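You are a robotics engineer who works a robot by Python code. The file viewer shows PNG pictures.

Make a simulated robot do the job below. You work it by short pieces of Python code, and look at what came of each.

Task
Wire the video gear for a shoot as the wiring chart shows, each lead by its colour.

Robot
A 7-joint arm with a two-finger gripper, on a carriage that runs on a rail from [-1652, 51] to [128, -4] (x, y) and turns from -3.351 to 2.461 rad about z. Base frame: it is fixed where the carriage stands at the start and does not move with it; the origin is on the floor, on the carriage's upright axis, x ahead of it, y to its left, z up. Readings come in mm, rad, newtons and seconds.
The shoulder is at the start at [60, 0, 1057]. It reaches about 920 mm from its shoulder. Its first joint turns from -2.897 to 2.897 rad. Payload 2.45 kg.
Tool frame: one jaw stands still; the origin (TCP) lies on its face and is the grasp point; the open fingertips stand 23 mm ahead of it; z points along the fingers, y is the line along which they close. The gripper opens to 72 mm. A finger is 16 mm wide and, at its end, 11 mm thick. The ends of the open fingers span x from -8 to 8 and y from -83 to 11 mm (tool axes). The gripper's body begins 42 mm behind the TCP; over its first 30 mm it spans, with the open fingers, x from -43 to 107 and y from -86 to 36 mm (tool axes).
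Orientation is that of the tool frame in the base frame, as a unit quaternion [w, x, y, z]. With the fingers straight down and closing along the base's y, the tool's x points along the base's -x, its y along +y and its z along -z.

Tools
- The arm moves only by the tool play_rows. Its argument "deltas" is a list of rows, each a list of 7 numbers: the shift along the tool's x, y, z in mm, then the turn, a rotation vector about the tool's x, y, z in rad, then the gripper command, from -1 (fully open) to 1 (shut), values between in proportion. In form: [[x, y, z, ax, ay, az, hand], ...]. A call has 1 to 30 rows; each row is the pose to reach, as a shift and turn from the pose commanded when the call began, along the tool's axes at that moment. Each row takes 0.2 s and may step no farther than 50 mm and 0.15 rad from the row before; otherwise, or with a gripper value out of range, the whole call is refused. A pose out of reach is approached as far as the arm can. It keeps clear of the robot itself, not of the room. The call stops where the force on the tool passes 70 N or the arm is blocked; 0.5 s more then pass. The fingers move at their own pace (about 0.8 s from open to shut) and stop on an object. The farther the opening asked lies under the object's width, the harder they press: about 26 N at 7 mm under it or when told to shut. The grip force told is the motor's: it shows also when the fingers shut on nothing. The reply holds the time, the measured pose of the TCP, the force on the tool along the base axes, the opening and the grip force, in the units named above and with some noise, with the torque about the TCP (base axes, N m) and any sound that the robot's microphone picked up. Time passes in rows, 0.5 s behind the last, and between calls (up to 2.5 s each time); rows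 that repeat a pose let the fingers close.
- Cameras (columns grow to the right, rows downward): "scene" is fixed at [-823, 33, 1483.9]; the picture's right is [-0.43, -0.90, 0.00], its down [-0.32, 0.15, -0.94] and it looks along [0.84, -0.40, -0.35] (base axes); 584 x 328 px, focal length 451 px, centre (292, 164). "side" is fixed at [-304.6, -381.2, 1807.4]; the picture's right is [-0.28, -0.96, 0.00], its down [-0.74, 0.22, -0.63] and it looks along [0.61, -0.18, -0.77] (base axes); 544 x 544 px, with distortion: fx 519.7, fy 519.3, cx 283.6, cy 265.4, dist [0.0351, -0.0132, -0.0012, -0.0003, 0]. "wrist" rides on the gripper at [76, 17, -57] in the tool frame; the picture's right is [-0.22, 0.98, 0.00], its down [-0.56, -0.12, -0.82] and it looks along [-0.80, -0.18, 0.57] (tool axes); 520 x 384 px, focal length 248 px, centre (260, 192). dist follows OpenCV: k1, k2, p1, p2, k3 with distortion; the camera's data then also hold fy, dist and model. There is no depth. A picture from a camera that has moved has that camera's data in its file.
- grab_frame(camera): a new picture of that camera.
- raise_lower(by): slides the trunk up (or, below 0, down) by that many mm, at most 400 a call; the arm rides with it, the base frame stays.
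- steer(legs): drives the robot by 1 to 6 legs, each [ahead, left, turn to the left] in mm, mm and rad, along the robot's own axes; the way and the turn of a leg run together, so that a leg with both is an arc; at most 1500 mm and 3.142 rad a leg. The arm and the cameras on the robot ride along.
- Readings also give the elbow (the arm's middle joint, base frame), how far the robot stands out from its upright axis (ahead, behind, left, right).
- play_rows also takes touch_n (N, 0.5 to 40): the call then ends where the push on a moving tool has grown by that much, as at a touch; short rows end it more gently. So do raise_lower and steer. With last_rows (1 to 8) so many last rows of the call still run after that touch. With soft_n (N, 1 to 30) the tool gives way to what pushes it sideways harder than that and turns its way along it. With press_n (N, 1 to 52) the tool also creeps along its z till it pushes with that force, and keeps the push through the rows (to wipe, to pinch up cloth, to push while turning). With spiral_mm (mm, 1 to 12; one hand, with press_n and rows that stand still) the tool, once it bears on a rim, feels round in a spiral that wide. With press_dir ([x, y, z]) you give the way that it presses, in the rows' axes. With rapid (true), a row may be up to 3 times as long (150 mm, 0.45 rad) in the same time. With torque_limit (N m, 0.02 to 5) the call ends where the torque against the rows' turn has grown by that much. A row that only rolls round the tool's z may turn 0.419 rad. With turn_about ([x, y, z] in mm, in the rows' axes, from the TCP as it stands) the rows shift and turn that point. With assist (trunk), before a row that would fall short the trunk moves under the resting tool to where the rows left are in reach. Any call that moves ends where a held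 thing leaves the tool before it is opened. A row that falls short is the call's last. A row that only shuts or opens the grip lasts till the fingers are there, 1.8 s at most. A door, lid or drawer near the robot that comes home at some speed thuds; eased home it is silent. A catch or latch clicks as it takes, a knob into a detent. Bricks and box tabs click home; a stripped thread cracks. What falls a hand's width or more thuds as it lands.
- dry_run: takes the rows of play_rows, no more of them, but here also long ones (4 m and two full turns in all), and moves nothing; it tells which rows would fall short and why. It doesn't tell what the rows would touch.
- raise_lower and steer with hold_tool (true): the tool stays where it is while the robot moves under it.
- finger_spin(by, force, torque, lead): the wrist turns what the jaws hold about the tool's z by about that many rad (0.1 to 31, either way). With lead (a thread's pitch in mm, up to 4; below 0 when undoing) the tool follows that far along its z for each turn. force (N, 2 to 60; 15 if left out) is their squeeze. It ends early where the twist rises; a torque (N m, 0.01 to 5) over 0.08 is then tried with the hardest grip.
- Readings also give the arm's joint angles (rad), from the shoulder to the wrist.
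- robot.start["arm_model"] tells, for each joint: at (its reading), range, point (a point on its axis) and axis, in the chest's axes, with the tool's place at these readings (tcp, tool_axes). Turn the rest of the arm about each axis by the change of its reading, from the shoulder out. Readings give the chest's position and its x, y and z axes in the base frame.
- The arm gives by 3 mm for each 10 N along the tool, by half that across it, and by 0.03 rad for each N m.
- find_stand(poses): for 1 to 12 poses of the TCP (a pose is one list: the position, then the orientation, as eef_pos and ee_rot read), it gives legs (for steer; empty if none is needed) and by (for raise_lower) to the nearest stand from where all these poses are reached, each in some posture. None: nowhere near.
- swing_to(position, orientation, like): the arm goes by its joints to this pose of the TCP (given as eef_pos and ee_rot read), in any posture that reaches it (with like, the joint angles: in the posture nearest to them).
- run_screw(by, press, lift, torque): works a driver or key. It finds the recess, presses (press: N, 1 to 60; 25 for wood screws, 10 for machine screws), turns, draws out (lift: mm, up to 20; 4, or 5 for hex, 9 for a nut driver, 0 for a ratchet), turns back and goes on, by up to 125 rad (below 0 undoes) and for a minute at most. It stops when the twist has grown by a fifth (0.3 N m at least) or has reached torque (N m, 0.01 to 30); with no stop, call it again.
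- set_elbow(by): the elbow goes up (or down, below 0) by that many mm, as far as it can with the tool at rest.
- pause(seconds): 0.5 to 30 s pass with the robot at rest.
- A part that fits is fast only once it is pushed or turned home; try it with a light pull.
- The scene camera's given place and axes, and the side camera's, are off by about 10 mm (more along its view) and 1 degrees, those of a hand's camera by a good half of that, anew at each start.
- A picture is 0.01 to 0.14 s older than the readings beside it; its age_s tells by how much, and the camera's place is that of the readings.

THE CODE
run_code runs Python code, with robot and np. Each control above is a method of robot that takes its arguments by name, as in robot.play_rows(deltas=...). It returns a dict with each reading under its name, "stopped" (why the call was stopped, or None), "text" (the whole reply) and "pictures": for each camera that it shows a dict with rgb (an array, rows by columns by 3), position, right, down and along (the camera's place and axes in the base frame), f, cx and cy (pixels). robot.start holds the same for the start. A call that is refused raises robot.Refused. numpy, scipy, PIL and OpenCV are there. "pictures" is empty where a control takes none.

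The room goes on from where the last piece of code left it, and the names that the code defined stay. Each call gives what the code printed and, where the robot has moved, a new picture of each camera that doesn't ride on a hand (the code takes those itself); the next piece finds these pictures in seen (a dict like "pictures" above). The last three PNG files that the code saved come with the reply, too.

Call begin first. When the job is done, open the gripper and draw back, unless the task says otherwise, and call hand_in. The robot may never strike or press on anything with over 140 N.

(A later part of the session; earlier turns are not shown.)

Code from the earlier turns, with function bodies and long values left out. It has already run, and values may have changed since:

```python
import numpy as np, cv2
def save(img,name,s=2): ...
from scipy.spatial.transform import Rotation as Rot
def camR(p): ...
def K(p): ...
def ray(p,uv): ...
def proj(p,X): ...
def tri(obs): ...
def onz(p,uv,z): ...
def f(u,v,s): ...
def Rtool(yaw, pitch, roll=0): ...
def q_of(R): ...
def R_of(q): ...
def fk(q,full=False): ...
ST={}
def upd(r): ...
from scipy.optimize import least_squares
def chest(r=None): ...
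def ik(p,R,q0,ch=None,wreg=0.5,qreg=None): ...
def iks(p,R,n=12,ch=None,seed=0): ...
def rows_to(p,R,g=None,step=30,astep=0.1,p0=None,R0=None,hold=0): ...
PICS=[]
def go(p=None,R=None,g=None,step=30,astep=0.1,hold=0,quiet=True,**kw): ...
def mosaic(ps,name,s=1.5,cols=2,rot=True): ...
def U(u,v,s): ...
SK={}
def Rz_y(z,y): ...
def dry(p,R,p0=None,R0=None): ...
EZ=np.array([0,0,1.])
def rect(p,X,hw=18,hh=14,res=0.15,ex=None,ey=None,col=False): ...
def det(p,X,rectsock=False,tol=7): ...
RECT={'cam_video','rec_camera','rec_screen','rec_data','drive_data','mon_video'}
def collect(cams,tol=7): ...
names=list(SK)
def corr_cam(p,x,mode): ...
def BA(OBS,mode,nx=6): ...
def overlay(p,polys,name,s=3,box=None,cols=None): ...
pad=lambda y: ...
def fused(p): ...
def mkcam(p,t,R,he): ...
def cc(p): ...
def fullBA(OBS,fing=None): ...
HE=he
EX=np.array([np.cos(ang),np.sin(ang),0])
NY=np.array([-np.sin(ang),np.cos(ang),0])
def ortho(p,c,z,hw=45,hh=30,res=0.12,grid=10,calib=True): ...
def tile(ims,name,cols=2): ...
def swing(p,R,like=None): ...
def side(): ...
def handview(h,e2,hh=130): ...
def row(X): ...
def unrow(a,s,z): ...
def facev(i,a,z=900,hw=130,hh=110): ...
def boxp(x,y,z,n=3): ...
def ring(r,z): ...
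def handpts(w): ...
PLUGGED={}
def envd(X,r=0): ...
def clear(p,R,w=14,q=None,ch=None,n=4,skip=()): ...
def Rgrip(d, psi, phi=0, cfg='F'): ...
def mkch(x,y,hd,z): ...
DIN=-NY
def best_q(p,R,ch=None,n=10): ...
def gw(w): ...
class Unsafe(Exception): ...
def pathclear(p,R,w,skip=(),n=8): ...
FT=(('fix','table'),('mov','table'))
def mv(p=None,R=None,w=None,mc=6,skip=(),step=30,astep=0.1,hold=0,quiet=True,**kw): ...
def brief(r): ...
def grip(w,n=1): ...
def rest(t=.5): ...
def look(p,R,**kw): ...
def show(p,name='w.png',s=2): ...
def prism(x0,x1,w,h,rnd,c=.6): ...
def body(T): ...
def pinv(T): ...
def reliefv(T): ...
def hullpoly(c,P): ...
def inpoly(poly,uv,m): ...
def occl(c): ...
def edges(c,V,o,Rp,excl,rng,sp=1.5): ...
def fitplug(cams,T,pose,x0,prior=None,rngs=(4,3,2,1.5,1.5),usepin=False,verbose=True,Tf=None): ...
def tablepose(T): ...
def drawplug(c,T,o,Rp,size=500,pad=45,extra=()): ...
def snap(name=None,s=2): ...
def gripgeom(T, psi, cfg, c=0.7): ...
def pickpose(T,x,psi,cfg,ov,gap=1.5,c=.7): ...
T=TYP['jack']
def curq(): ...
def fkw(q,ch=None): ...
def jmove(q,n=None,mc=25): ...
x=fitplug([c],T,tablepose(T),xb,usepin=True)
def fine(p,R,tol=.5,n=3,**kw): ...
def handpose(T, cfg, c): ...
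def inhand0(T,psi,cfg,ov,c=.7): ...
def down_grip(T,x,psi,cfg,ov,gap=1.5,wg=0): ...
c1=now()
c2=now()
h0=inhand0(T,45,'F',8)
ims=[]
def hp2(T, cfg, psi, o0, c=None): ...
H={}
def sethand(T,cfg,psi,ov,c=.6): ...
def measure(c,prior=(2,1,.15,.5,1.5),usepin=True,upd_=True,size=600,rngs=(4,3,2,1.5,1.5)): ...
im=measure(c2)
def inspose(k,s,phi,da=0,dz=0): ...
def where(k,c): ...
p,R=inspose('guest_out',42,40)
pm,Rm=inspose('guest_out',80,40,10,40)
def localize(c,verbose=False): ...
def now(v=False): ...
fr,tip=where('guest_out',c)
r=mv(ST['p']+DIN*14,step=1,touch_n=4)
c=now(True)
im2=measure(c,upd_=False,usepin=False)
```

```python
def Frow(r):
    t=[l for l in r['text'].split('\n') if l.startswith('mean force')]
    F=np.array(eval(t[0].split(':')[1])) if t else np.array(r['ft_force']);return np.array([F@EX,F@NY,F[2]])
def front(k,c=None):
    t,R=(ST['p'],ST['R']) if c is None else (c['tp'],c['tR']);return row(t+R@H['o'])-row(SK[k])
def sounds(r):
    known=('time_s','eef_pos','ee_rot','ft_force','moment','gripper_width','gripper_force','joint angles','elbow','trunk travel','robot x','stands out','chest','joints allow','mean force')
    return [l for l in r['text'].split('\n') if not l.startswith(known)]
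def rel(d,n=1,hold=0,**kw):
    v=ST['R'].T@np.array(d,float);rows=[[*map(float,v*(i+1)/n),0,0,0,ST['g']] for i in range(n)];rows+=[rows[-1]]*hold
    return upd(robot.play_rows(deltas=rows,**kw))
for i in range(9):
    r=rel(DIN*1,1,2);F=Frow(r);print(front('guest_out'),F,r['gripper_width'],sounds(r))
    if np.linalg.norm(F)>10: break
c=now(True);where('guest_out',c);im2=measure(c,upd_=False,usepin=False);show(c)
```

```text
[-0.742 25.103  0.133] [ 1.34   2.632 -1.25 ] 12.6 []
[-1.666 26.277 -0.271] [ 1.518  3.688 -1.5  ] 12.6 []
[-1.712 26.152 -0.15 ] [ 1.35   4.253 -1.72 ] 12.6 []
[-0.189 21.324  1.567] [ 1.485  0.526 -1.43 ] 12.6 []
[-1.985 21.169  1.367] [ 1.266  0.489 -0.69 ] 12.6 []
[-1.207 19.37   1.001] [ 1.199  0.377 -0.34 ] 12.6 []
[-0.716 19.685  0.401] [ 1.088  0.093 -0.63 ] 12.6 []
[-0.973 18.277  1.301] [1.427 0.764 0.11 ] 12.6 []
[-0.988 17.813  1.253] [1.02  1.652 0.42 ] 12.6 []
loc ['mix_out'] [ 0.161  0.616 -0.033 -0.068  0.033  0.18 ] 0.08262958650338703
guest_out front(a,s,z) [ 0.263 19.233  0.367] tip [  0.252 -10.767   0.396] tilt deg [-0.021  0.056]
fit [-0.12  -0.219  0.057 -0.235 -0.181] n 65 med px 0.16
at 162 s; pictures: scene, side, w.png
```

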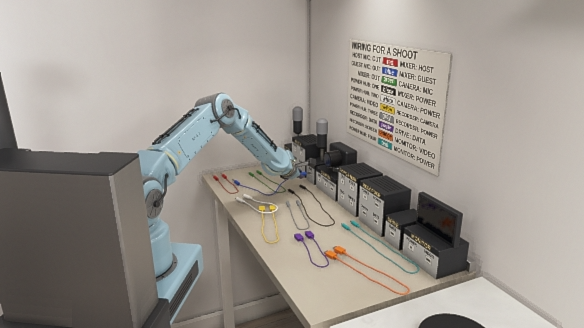

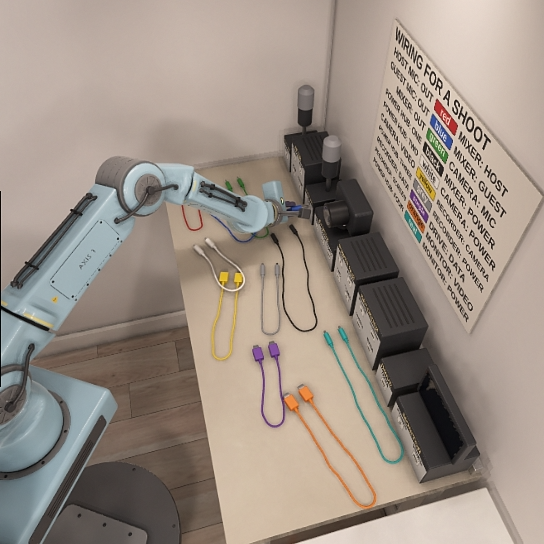

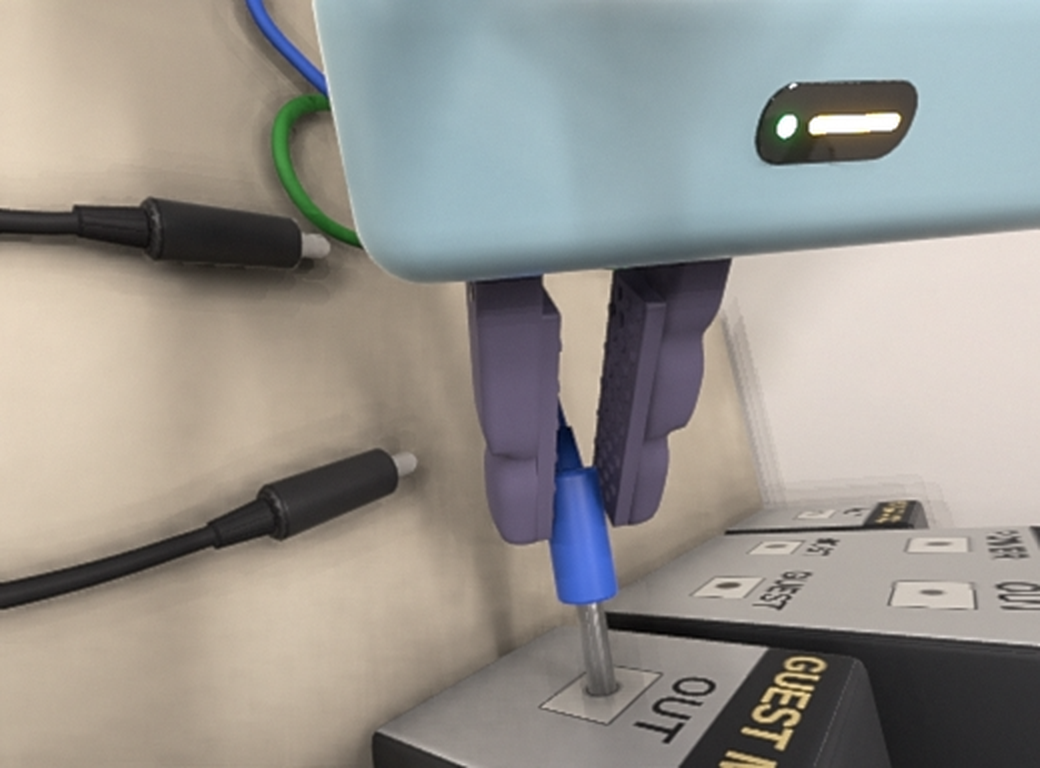

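```python
def sockpose(k):
    # x = [s of the body's front, pitch, yaw, da, dz] for a plug in socket k, pivot at the mouth
    R0=np.array([DIN,np.cross(EZ,DIN),EZ]).T
    def ps(x):
        Rp=R0@Rot.from_euler('yz',[x[1],x[2]],degrees=True).as_matrix();return SK[k]+EX*x[3]+EZ*x[4]-Rp[:,0]*x[0],Rp
    return ps
grip(19);rel(ST['R'][:,1]*2.5,2);rest(1.0);c=now(True);show(c)
xs=fitplug([c],T,sockpose('guest_out'),[19,0,0,0,0],prior=[5,4,4,.4,.4],usepin=False)
tile([drawplug(c,T,*sockpose('guest_out')(xs),size=700)],'a.png',1)
```

```text
fit [19.248 -1.102 -0.548  0.031  0.298] n 85 med px 0.08
at 164 s; pictures: scene, side, w.png, a.png
```

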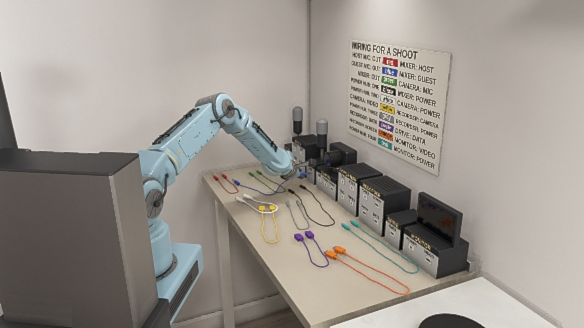

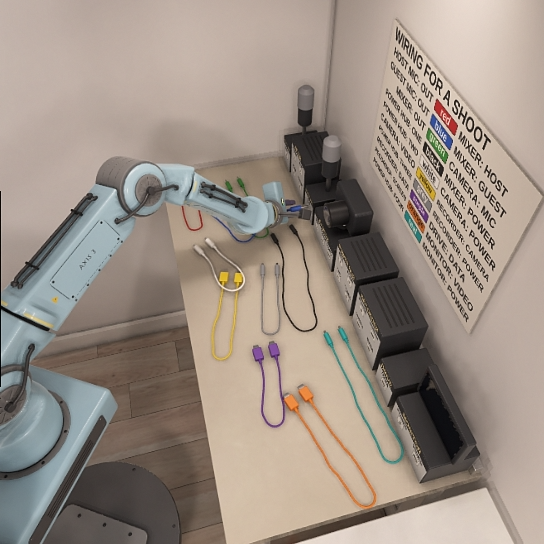

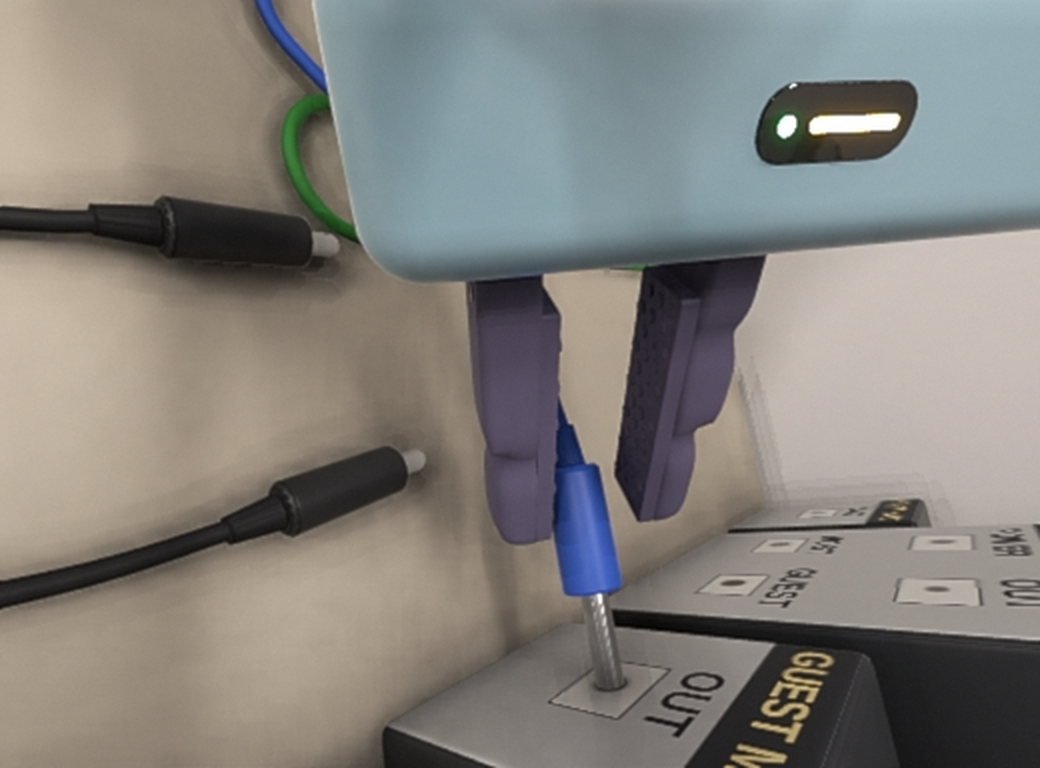

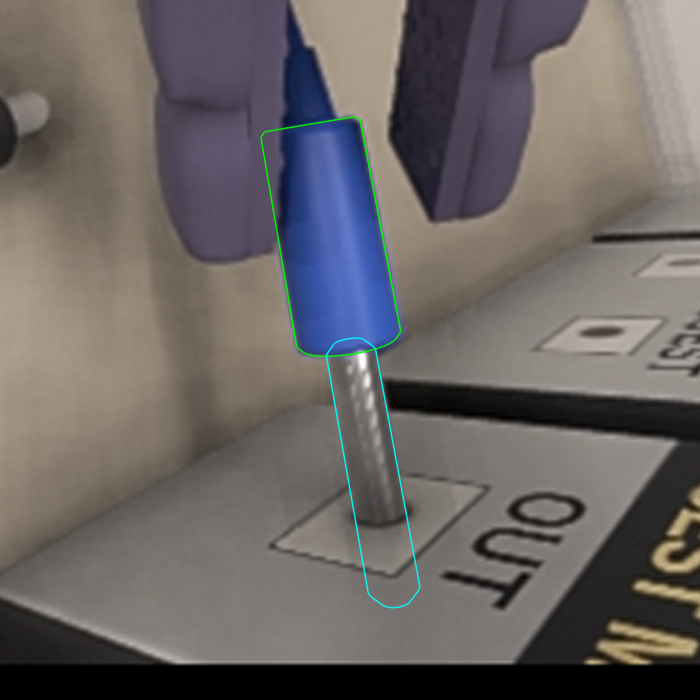

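```python
def tippose(k,s,psi,phi,off,cfg='F',gx=0.):
    R=Rgrip(DIN,psi,phi,cfg);return SK[k]+NY*s-R@np.array([gx,-off,23.]),R
p,R=tippose('guest_out',50,45,40,9);mv(p,R,step=3);c=now()
p,R=tippose('guest_out',50,45,40,3.0);p=p-[0,0,.8];mv(p,R,step=2);c=fine(p,R);a=now();brief(rest())
r=grip(0);brief(r);b=now()
xs=fitplug([b],T,sockpose('guest_out'),[19,0,0,0,0],prior=[5,4,4,.4,.4],usepin=False)
tile([drawplug(cx,T,*sockpose('guest_out')(xs),size=700,pad=55) for cx in (a,b)],'a.png')
```

```text
t=168.4 p=[608.0, -666.4, 849.6] F=[-0.2, 1.3, -0.6] M=[0.0, 0.0, -0.01] w=18.7 gf=0.1 mean force: [-0.26, 1.04, 0.15]
t=169.2 p=[610.0, -668.6, 850.5] F=[-0.6, 1.3, 1.4] M=[-0.03, 0.01, 0.0] w=6.4 gf=25.9 mean force: [-0.53, 1.58, 0.33]
fit [19.77  -3.217 -1.144 -0.067 -0.071] n 95 med px 0.07
at 169 s; pictures: scene, side, a.png
```

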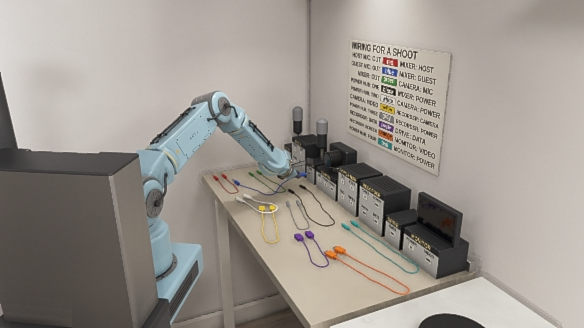

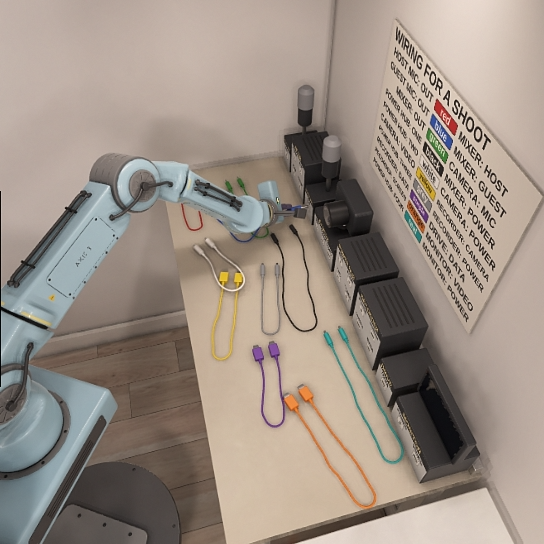

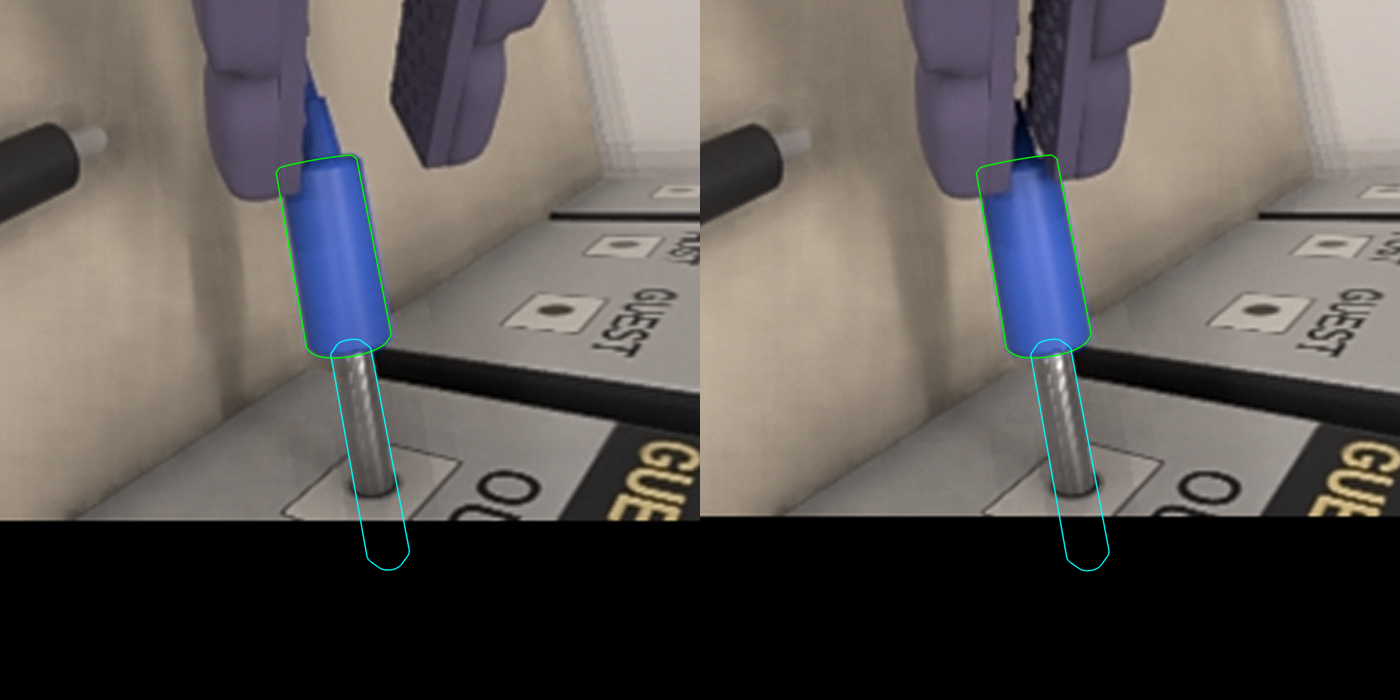

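```python
grip(14);p,R=tippose('guest_out',55,45,40,3.0);p=p-[0,0,1.5];mv(p,R,step=2);c=fine(p,R);brief(rest())
r=grip(0);brief(r);a=now()
xs=fitplug([a],T,sockpose('guest_out'),xs,prior=[5,4,4,.4,.4],usepin=False)
grip(14);p,R=tippose('guest_out',61,45,40,2.0);p=p-[0,0,2];mv(p,R,step=2);c=fine(p,R);brief(rest())
r=grip(0);brief(r);b=now()
xs2=fitplug([b],T,sockpose('guest_out'),xs,prior=[5,4,4,.4,.4],usepin=False)
tile([drawplug(cx,T,*sockpose('guest_out')(xx),size=700,pad=60) for cx,xx in ((a,xs),(b,xs2))],'a.png')
```

```text
t=173.4 p=[611.1, -661.1, 849.5] F=[-0.8, 0.2, 0.3] M=[0.0, 0.0, 0.01] w=14.1 gf=0.1 mean force: [0.55, -0.24, -0.2]
t=173.9 p=[609.5, -662.3, 850.0] F=[0.6, 0.1, 0.4] M=[0.03, -0.03, -0.01] w=5.6 gf=24.4 mean force: [-0.15, -0.03, 0.08]
fit [20.065 -2.399 -0.018 -0.175 -0.105] n 121 med px 0.12
t=177.9 p=[609.6, -656.9, 851.1] F=[0.8, 0.2, -0.2] M=[0.01, -0.02, 0.01] w=14.1 gf=0.0 mean force: [-0.3, 0.38, 0.01]
t=178.4 p=[609.6, -656.9, 851.1] F=[0.6, 0.6, 0.2] M=[0.02, 0.0, 0.02] w=1.9 gf=26.2 mean force: [0.26, 0.37, -0.09]
fit [18.516 -1.493  1.549 -0.779 -0.121] n 123 med px 0.12
at 178 s; pictures: scene, side, a.png
```

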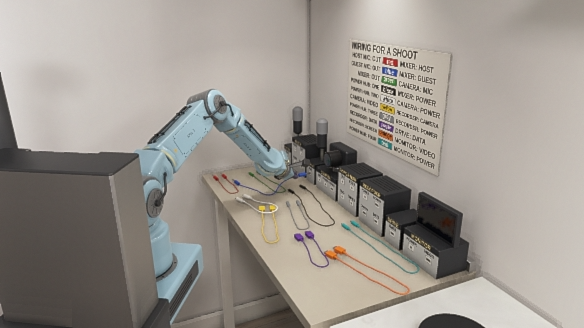

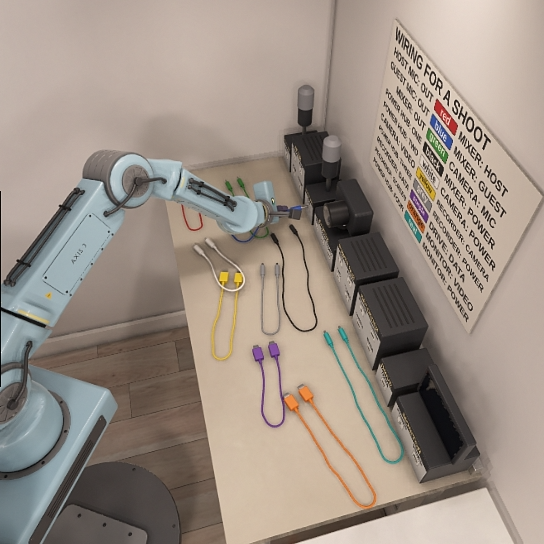

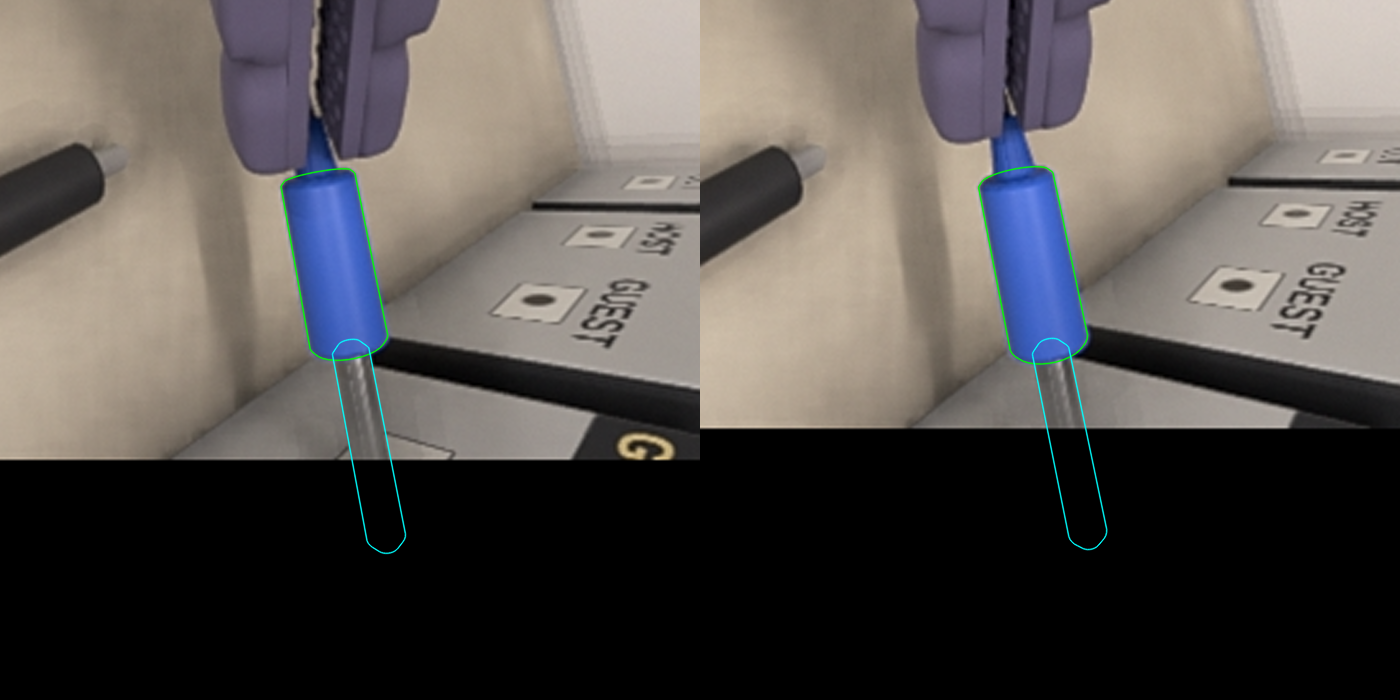

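```python
def tips(k,c=None):
    t,R=(ST['p'],ST['R']) if c is None else (c['tp'],c['tR']);return row(t+R@np.array([0,-2,23.]))-row(SK[k])
ims=[];xs=np.array([19.5,-2,0,0,0])
for i in range(13):
    r=rel(DIN*2+[0,0,.12],2,2);F=Frow(r);c=now();xs[0]-=2 if abs(F[1])<5 else 1
    xs=fitplug([c],T,sockpose('guest_out'),[xs[0],0,0,0,0],prior=[5,4,4,.4,.4],usepin=False,verbose=False)
    print(tips('guest_out',c),xs[:3],F,r['gripper_width'],sounds(r));ims.append(drawplug(c,T,*sockpose('guest_out')(xs),size=380,pad=50))
    if np.linalg.norm(F)>12 or xs[0]<.5: break
tile(ims,'a.png',4)
```

```text
[ 0.952 60.182 -1.375] [18.972 -2.413  0.133] [0.334 2.161 0.28 ] 1.9 []
[ 0.448 59.085 -1.543] [18.124 -2.148  0.653] [0.092 3.524 0.03 ] 1.9 []
[ 0.584 55.84  -1.098] [14.752 -2.305  0.594] [0.028 3.322 0.21 ] 1.9 []
[ 0.734 53.714 -1.652] [13.021 -2.421  0.357] [0.247 4.67  0.63 ] 1.9 []
[ 0.237 53.501 -1.303] [12.724 -1.802  1.115] [0.245 4.079 0.3  ] 1.9 []
[ 1.12  52.414 -1.112] [11.879 -1.837  0.071] [0.031 7.164 0.47 ] 1.9 []
[ 0.325 50.739 -0.697] [10.25  -1.021  0.964] [-0.414  8.281  0.49 ] 1.9 []
[ 0.988 49.945 -0.836] [ 9.619 -1.138  0.146] [-0.557  9.707  0.7  ] 1.9 []
[ 1.464 48.314 -0.49 ] [ 8.324 -1.682 -0.537] [ 0.117 12.85   0.59 ] 1.9 []
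at 187 s; pictures: scene, side, a.png
```

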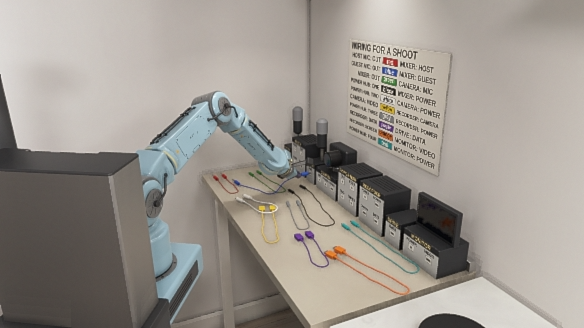

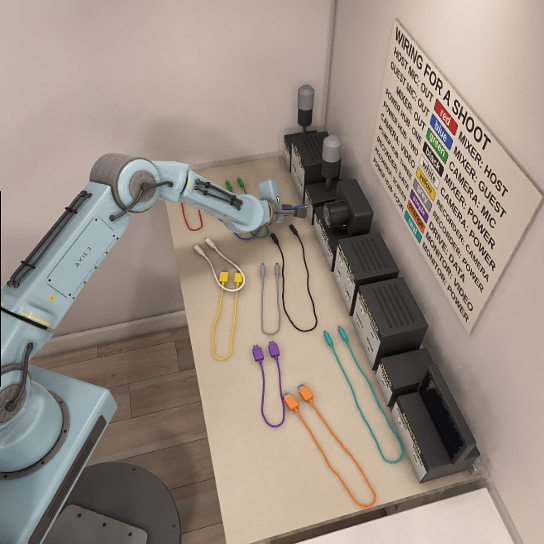

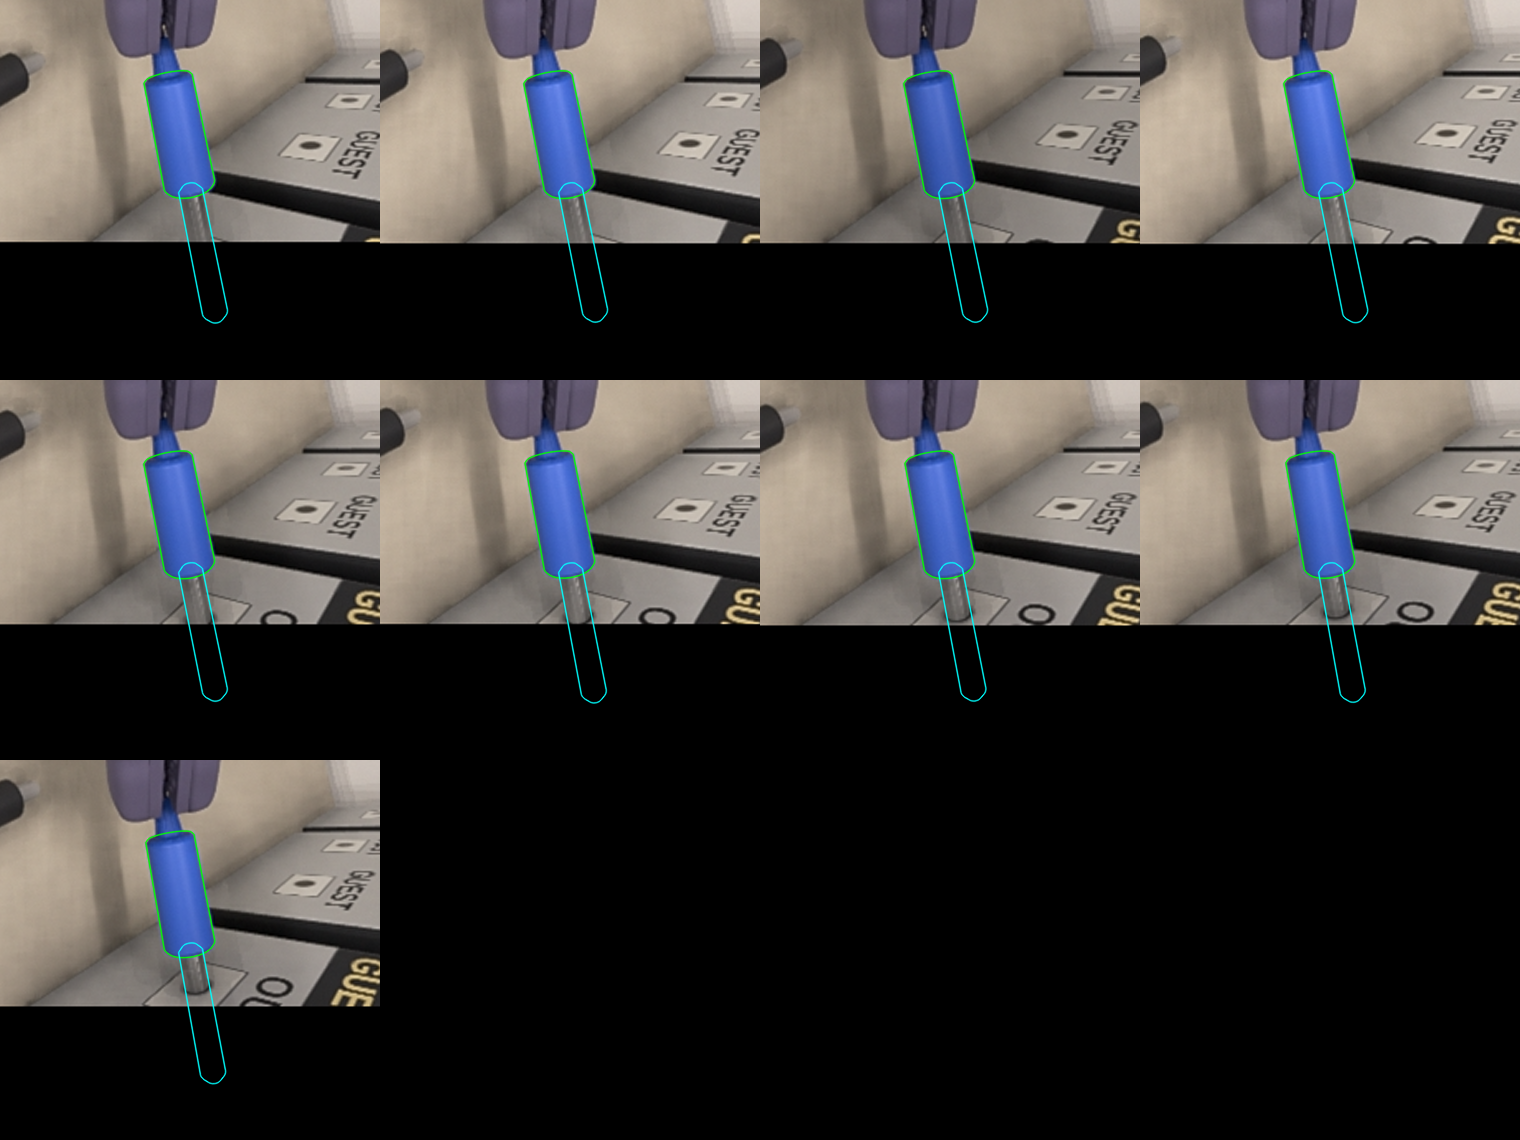

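```python
ims=[]
for i in range(12):
    r=rel(DIN*2,2,2);F=Frow(r);c=now();xs[0]-=1
    xs=fitplug([c],T,sockpose('guest_out'),[xs[0],0,0,0,0],prior=[5,4,4,.4,.4],usepin=False,verbose=False)
    print(tips('guest_out',c),xs[:3],F,r['gripper_width'],sounds(r),clear(c['tp'],c['tR'],2,n=1));ims.append(drawplug(c,T,*sockpose('guest_out')(xs),size=380,pad=45))
    if np.linalg.norm(F)>27 or xs[0]<.3: break
tile(ims,'a.png',4)
```

```text
[ 0.133 48.278 -0.303] [ 7.384 -0.661  0.917] [0.365 4.413 0.7  ] 1.9 ['stopped in row 3: the held thing left the tool; the commanded pose is now the measured one'] [(27.0, 'fix', 'table')]
[ 0.622 46.404 -0.472] [ 5.871 -1.224  0.351] [-0.1   7.19  0.83] 1.9 [] [(26.5, 'cam', 'dev')]
[ 1.137 46.181  0.097] [ 5.771 -0.688  0.03 ] [-0.795  9.62   0.71 ] 1.9 [] [(26.1, 'cam', 'dev')]
[ 1.579 44.893  0.671] [ 4.705 -1.185 -0.622] [-0.621 10.156  0.68 ] 1.9 [] [(24.9, 'cam', 'dev')]
[ 1.239 43.292  0.107] [ 3.112 -0.661 -0.621] [-0.611 10.476  0.68 ] 1.9 [] [(23.2, 'cam', 'dev')]
[ 1.199 41.636  0.278] [ 1.415 -0.958 -1.128] [-1.117 11.321  0.92 ] 1.9 [] [(21.5, 'cam', 'dev')]
[ 0.757 38.657  0.284] [-1.676 -0.783 -0.179] [-0.858 10.689  1.31 ] 1.9 ['heard: snap'] [(18.6, 'cam', 'dev')]
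at 193 s; pictures: scene, side, a.png
```

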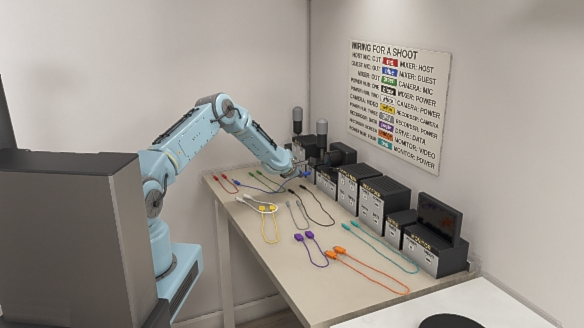

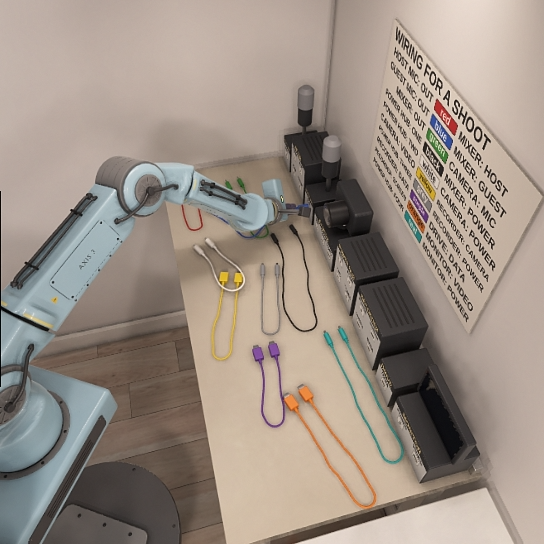

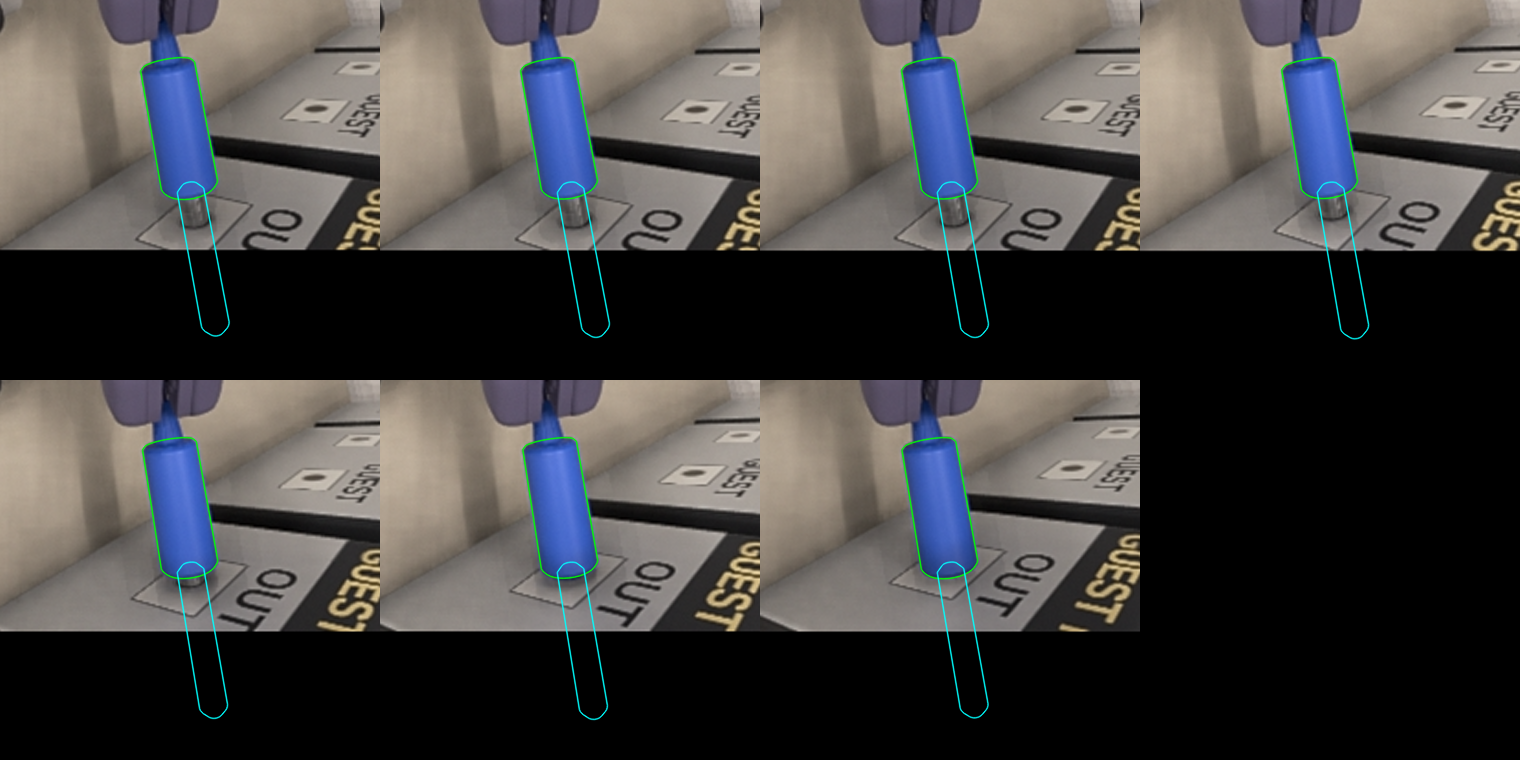

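```python
r=rel(DIN*1,1,2);print(Frow(r),sounds(r));rel(-DIN*3,2)
grip(20);rel(ST['R'][:,1]*5,2);rel(-ST['R'][:,2]*40+[0,0,10],3);PLUGGED['guest_out']=7
print(curq())
R=Rgrip(DIN,20,60,'F');p=unrow(670,110,900)
mv(p,R);rest();c=now(True);show(c);print(curq())
```

```text
[-0.19 11.75  0.65] []
[ 0.148  1.093 -0.36   1.466 -0.127 -0.445 -1.611]
t=199.1 p=[675.6, -623.8, 901.6] F=[0.5, -0.7, -0.1] M=[-0.02, 0.01, 0.03] w=20.1 gf=0.1
loc ['mix_power', 'mix_out', 'mix_host', 'mix_guest'] [ 0.553  1.109  0.321 -0.045  0.07   0.402] 0.26122851509785505
[-0.305  1.393 -0.874  1.316  1.019 -0.513 -1.714]
at 200 s; pictures: scene, side, w.png
```

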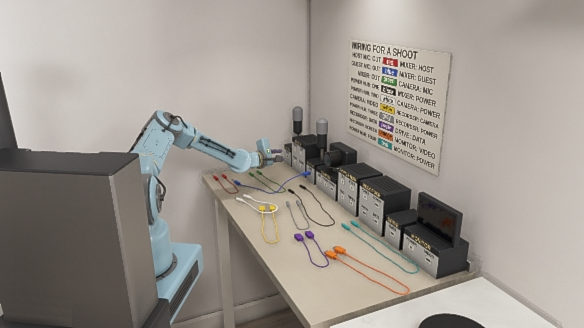

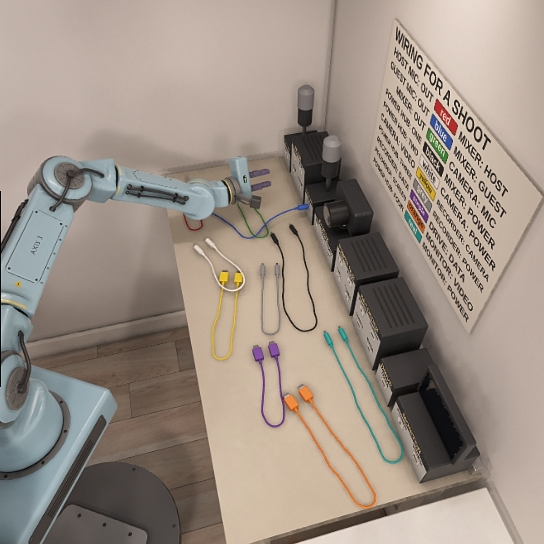

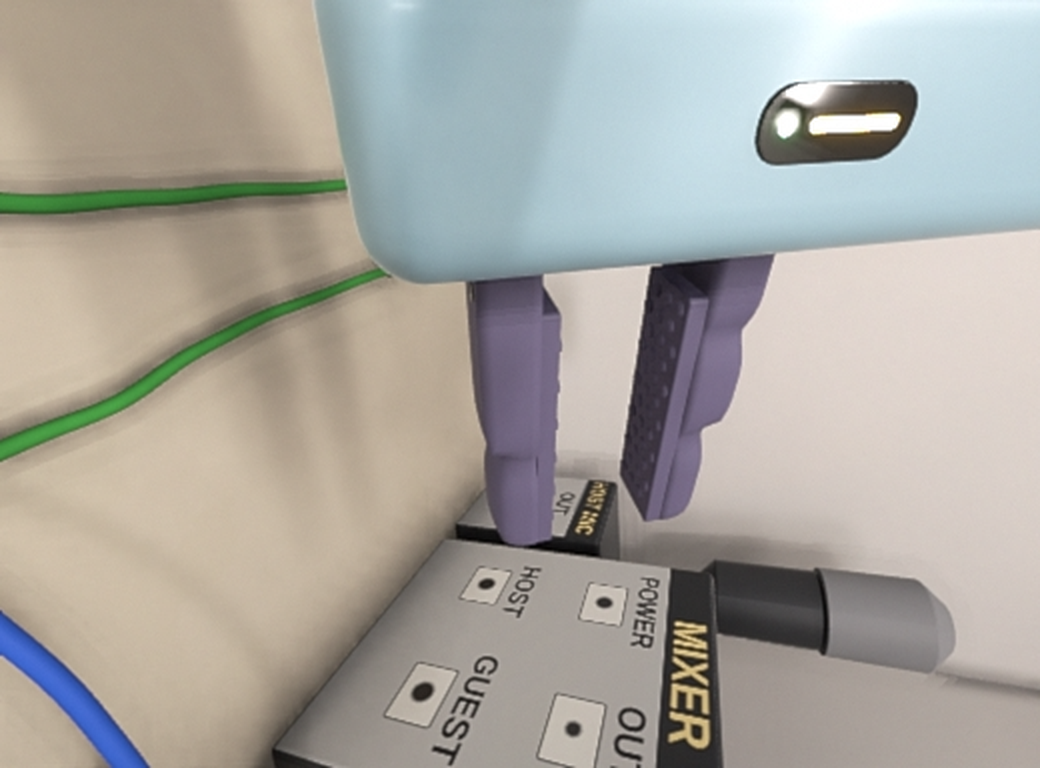

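```python
def det1(c,k):
    d=det(c,SK[k],k in RECT,3);return None if d is None else row(d[3])
for i in (6,7,8,9,36):
    c=localize(cc(PICS[i]));print(i,det1(c,'host_out'))
ps=[]
for a,s,z,psi,phi in [(740,100,880,25,60),(745,85,850+15,25,50),(580,130,890,15,50)]:
    R=Rgrip(DIN,psi,phi,'F');p=unrow(a,s,z)
    if dry(p,R):
        mv(p,R);rest();c=now(True);ps.append(c);print(det1(c,'host_out'),curq())
mosaic(ps,'a.png',1.6)
c=ps[-1];xs=fitplug([c],T,sockpose('guest_out'),[-1,0,0,0,0],prior=[5,2,2,.4,.4])
tile([rect(c,SK['guest_out'],45,45,.15,col=True)[0],drawplug(c,T,*sockpose('guest_out')(xs),size=601)],'b.png')
```

```text
6 None
7 [840.327  -0.    839.637]
8 [840.224  -0.    839.684]
9 [840.379   0.    839.782]
36 None
loc ['mix_host', 'host_out'] [ 0.506  0.486  0.204 -0.01  -0.057  0.284] 0.14644046548809797
[839.981  -0.    839.96 ] [-0.267  1.538 -0.991  0.986  1.258 -0.278 -1.977]
loc ['mix_host', 'host_out'] [-0.016  0.777 -0.529  0.17   0.003  0.207] 0.2404246034851525
[839.828   0.    839.976] [-0.18   1.552 -0.902  0.822  1.77  -0.26  -2.74 ]
loc ['mix_power', 'mix_out', 'mix_host', 'mix_guest'] [ 0.336  0.713 -0.038  0.064  0.002  0.443] 0.151692911656653
None [-0.326  1.328 -0.834  1.639  0.935 -0.737 -1.648]
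fit [-0.52   0.233  0.391  0.135  0.056] n 62 med px 0.08
at 205 s; pictures: scene, side, a.png, b.png
```

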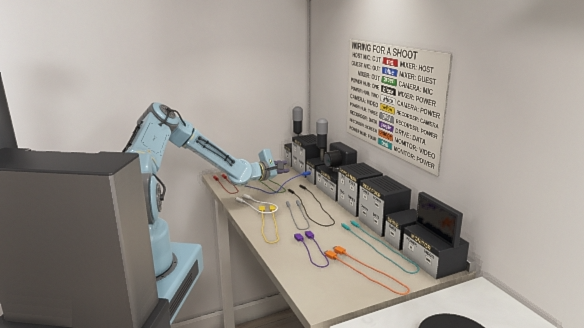

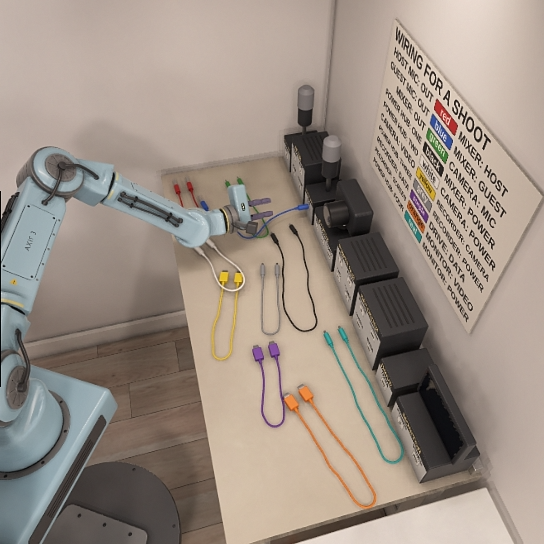

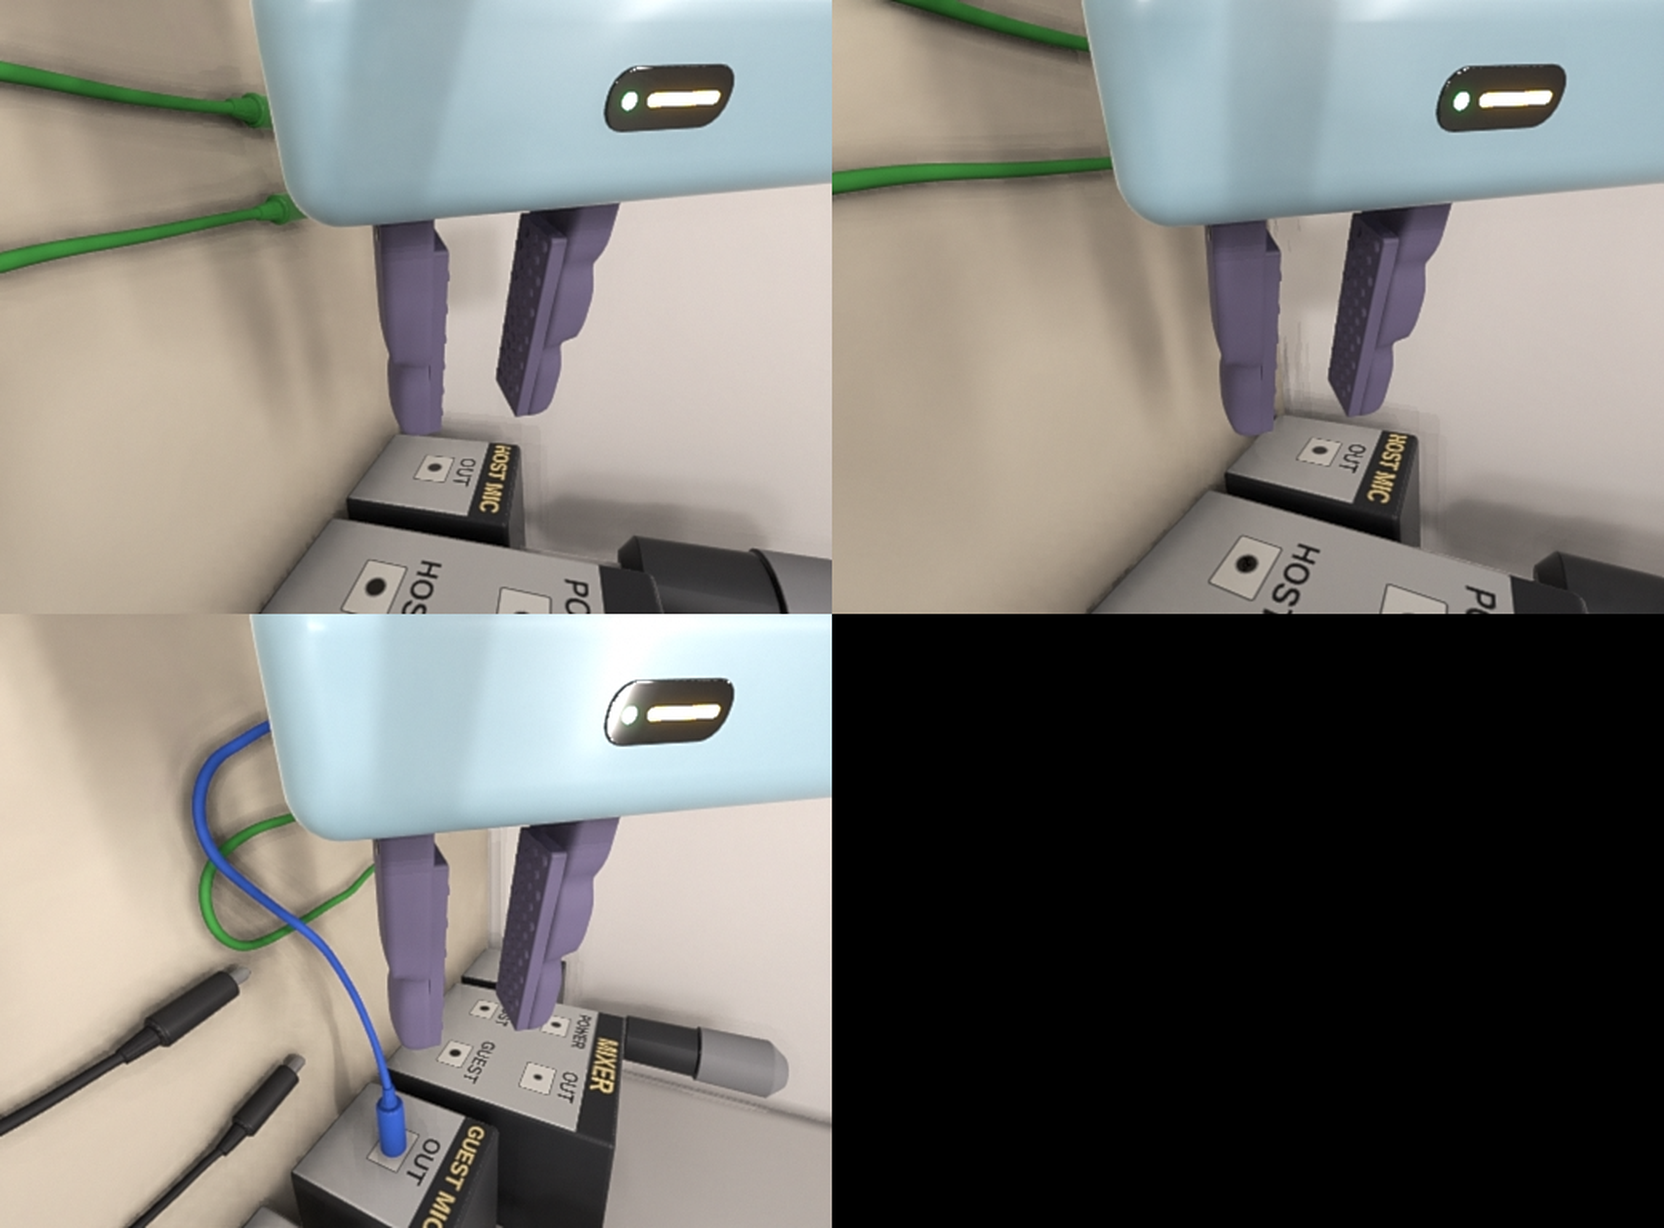

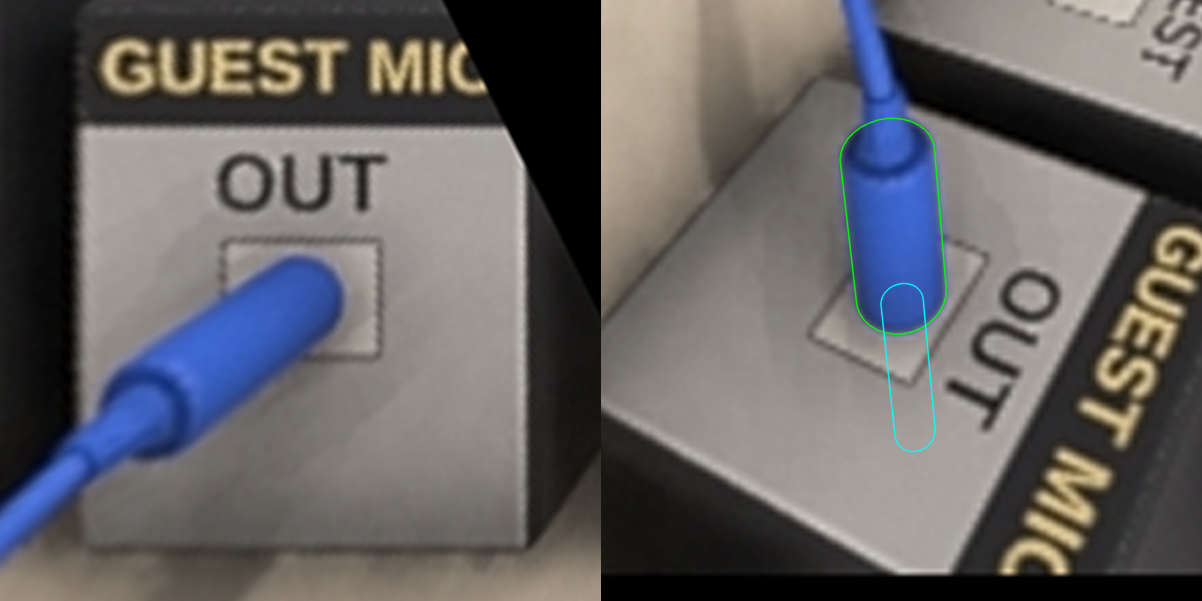

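```python
OBS=[];seenp=[]
for p_ in PICS:
    c=cc(p_)
    if any(np.linalg.norm(c['position']-s_)<6 for s_ in seenp): continue
    seenp.append(c['position']);o=[]
    for k,X in SK.items():
        v=c['position']-X
        if v@NY/np.linalg.norm(v)<.3 or (k=='guest_out' and p_['id']>42): continue
        d=det(c,X,k in RECT,3)
        if d: o.append((p_['id'],k,d[0]))
    if len(o)>1: OBS+=o
print(len(OBS),sorted(set(o[0] for o in OBS)))
HE_old=HE.copy();SK_old={k:v.copy() for k,v in SK.items()}
he,X,sd=fullBA(OBS)
for k,a,b in zip(names,X,sd): print(k,row(a),b)
```

```text
177 [0, 1, 2, 3, 4, 5, 6, 7, 8, 9, 10, 11, 12, 13, 14, 15, 16, 17, 18, 19, 20, 21, 22, 23, 31, 32, 33, 34, 35, 36, 37, 38, 39, 48, 52, 75, 86, 87, 88]
px rms 0.029429234369942756 HE [ 74.683  22.088 -66.706  -0.694  -0.847   1.628] sd [0.179 0.186 0.344] [0.695 0.723 0.528] D rms [0.29  0.34  0.355 0.387 0.349 0.448]
mix_power [760.764  -0.594 894.766] [0.359 0.395 0.302]
mix_out [700.775  -0.421 894.728] [0.268 0.352 0.296]
mix_host [760.728  -0.574 839.741] [0.371 0.456 0.357]
mix_guest [700.763  -0.485 839.821] [0.265 0.348 0.328]
guest_out [620.856  -0.545 839.804] [0.202 0.308 0.303]
cam_mic [543.923  -0.451 839.841] [0.189 0.278 0.3  ]
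cam_power [496.035  -0.464 839.887] [0.193 0.28  0.306]
cam_video [448.102  -0.493 839.849] [0.198 0.279 0.315]
hub1 [376.225  -0.335 894.87 ] [0.207 0.275 0.303]
hub2 [376.153  -0.495 839.878] [0.204 0.274 0.316]
hub3 [316.193  -0.398 839.942] [0.207 0.284 0.322]
hub4 [316.269  -0.384 894.935] [0.213 0.285 0.311]
rec_power [238.293  -0.419 894.933] [0.212 0.283 0.314]
rec_camera [238.266  -0.427 839.945] [0.21  0.281 0.322]
rec_screen [174.367  -0.429 894.958] [0.217 0.294 0.322]
rec_data [174.242  -0.424 839.951] [0.214 0.29  0.328]
drive_data [ 91.316  -0.445 839.974] [0.228 0.316 0.341]
mon_power [  6.366  -0.373 840.027] [0.273 0.398 0.387]
mon_video [-63.584  -0.332 840.012] [0.328 0.486 0.41 ]
host_out [840.999  -0.939 839.563] [0.71  0.635 0.412]
at 205 s; pictures: none, as the robot has not moved
```

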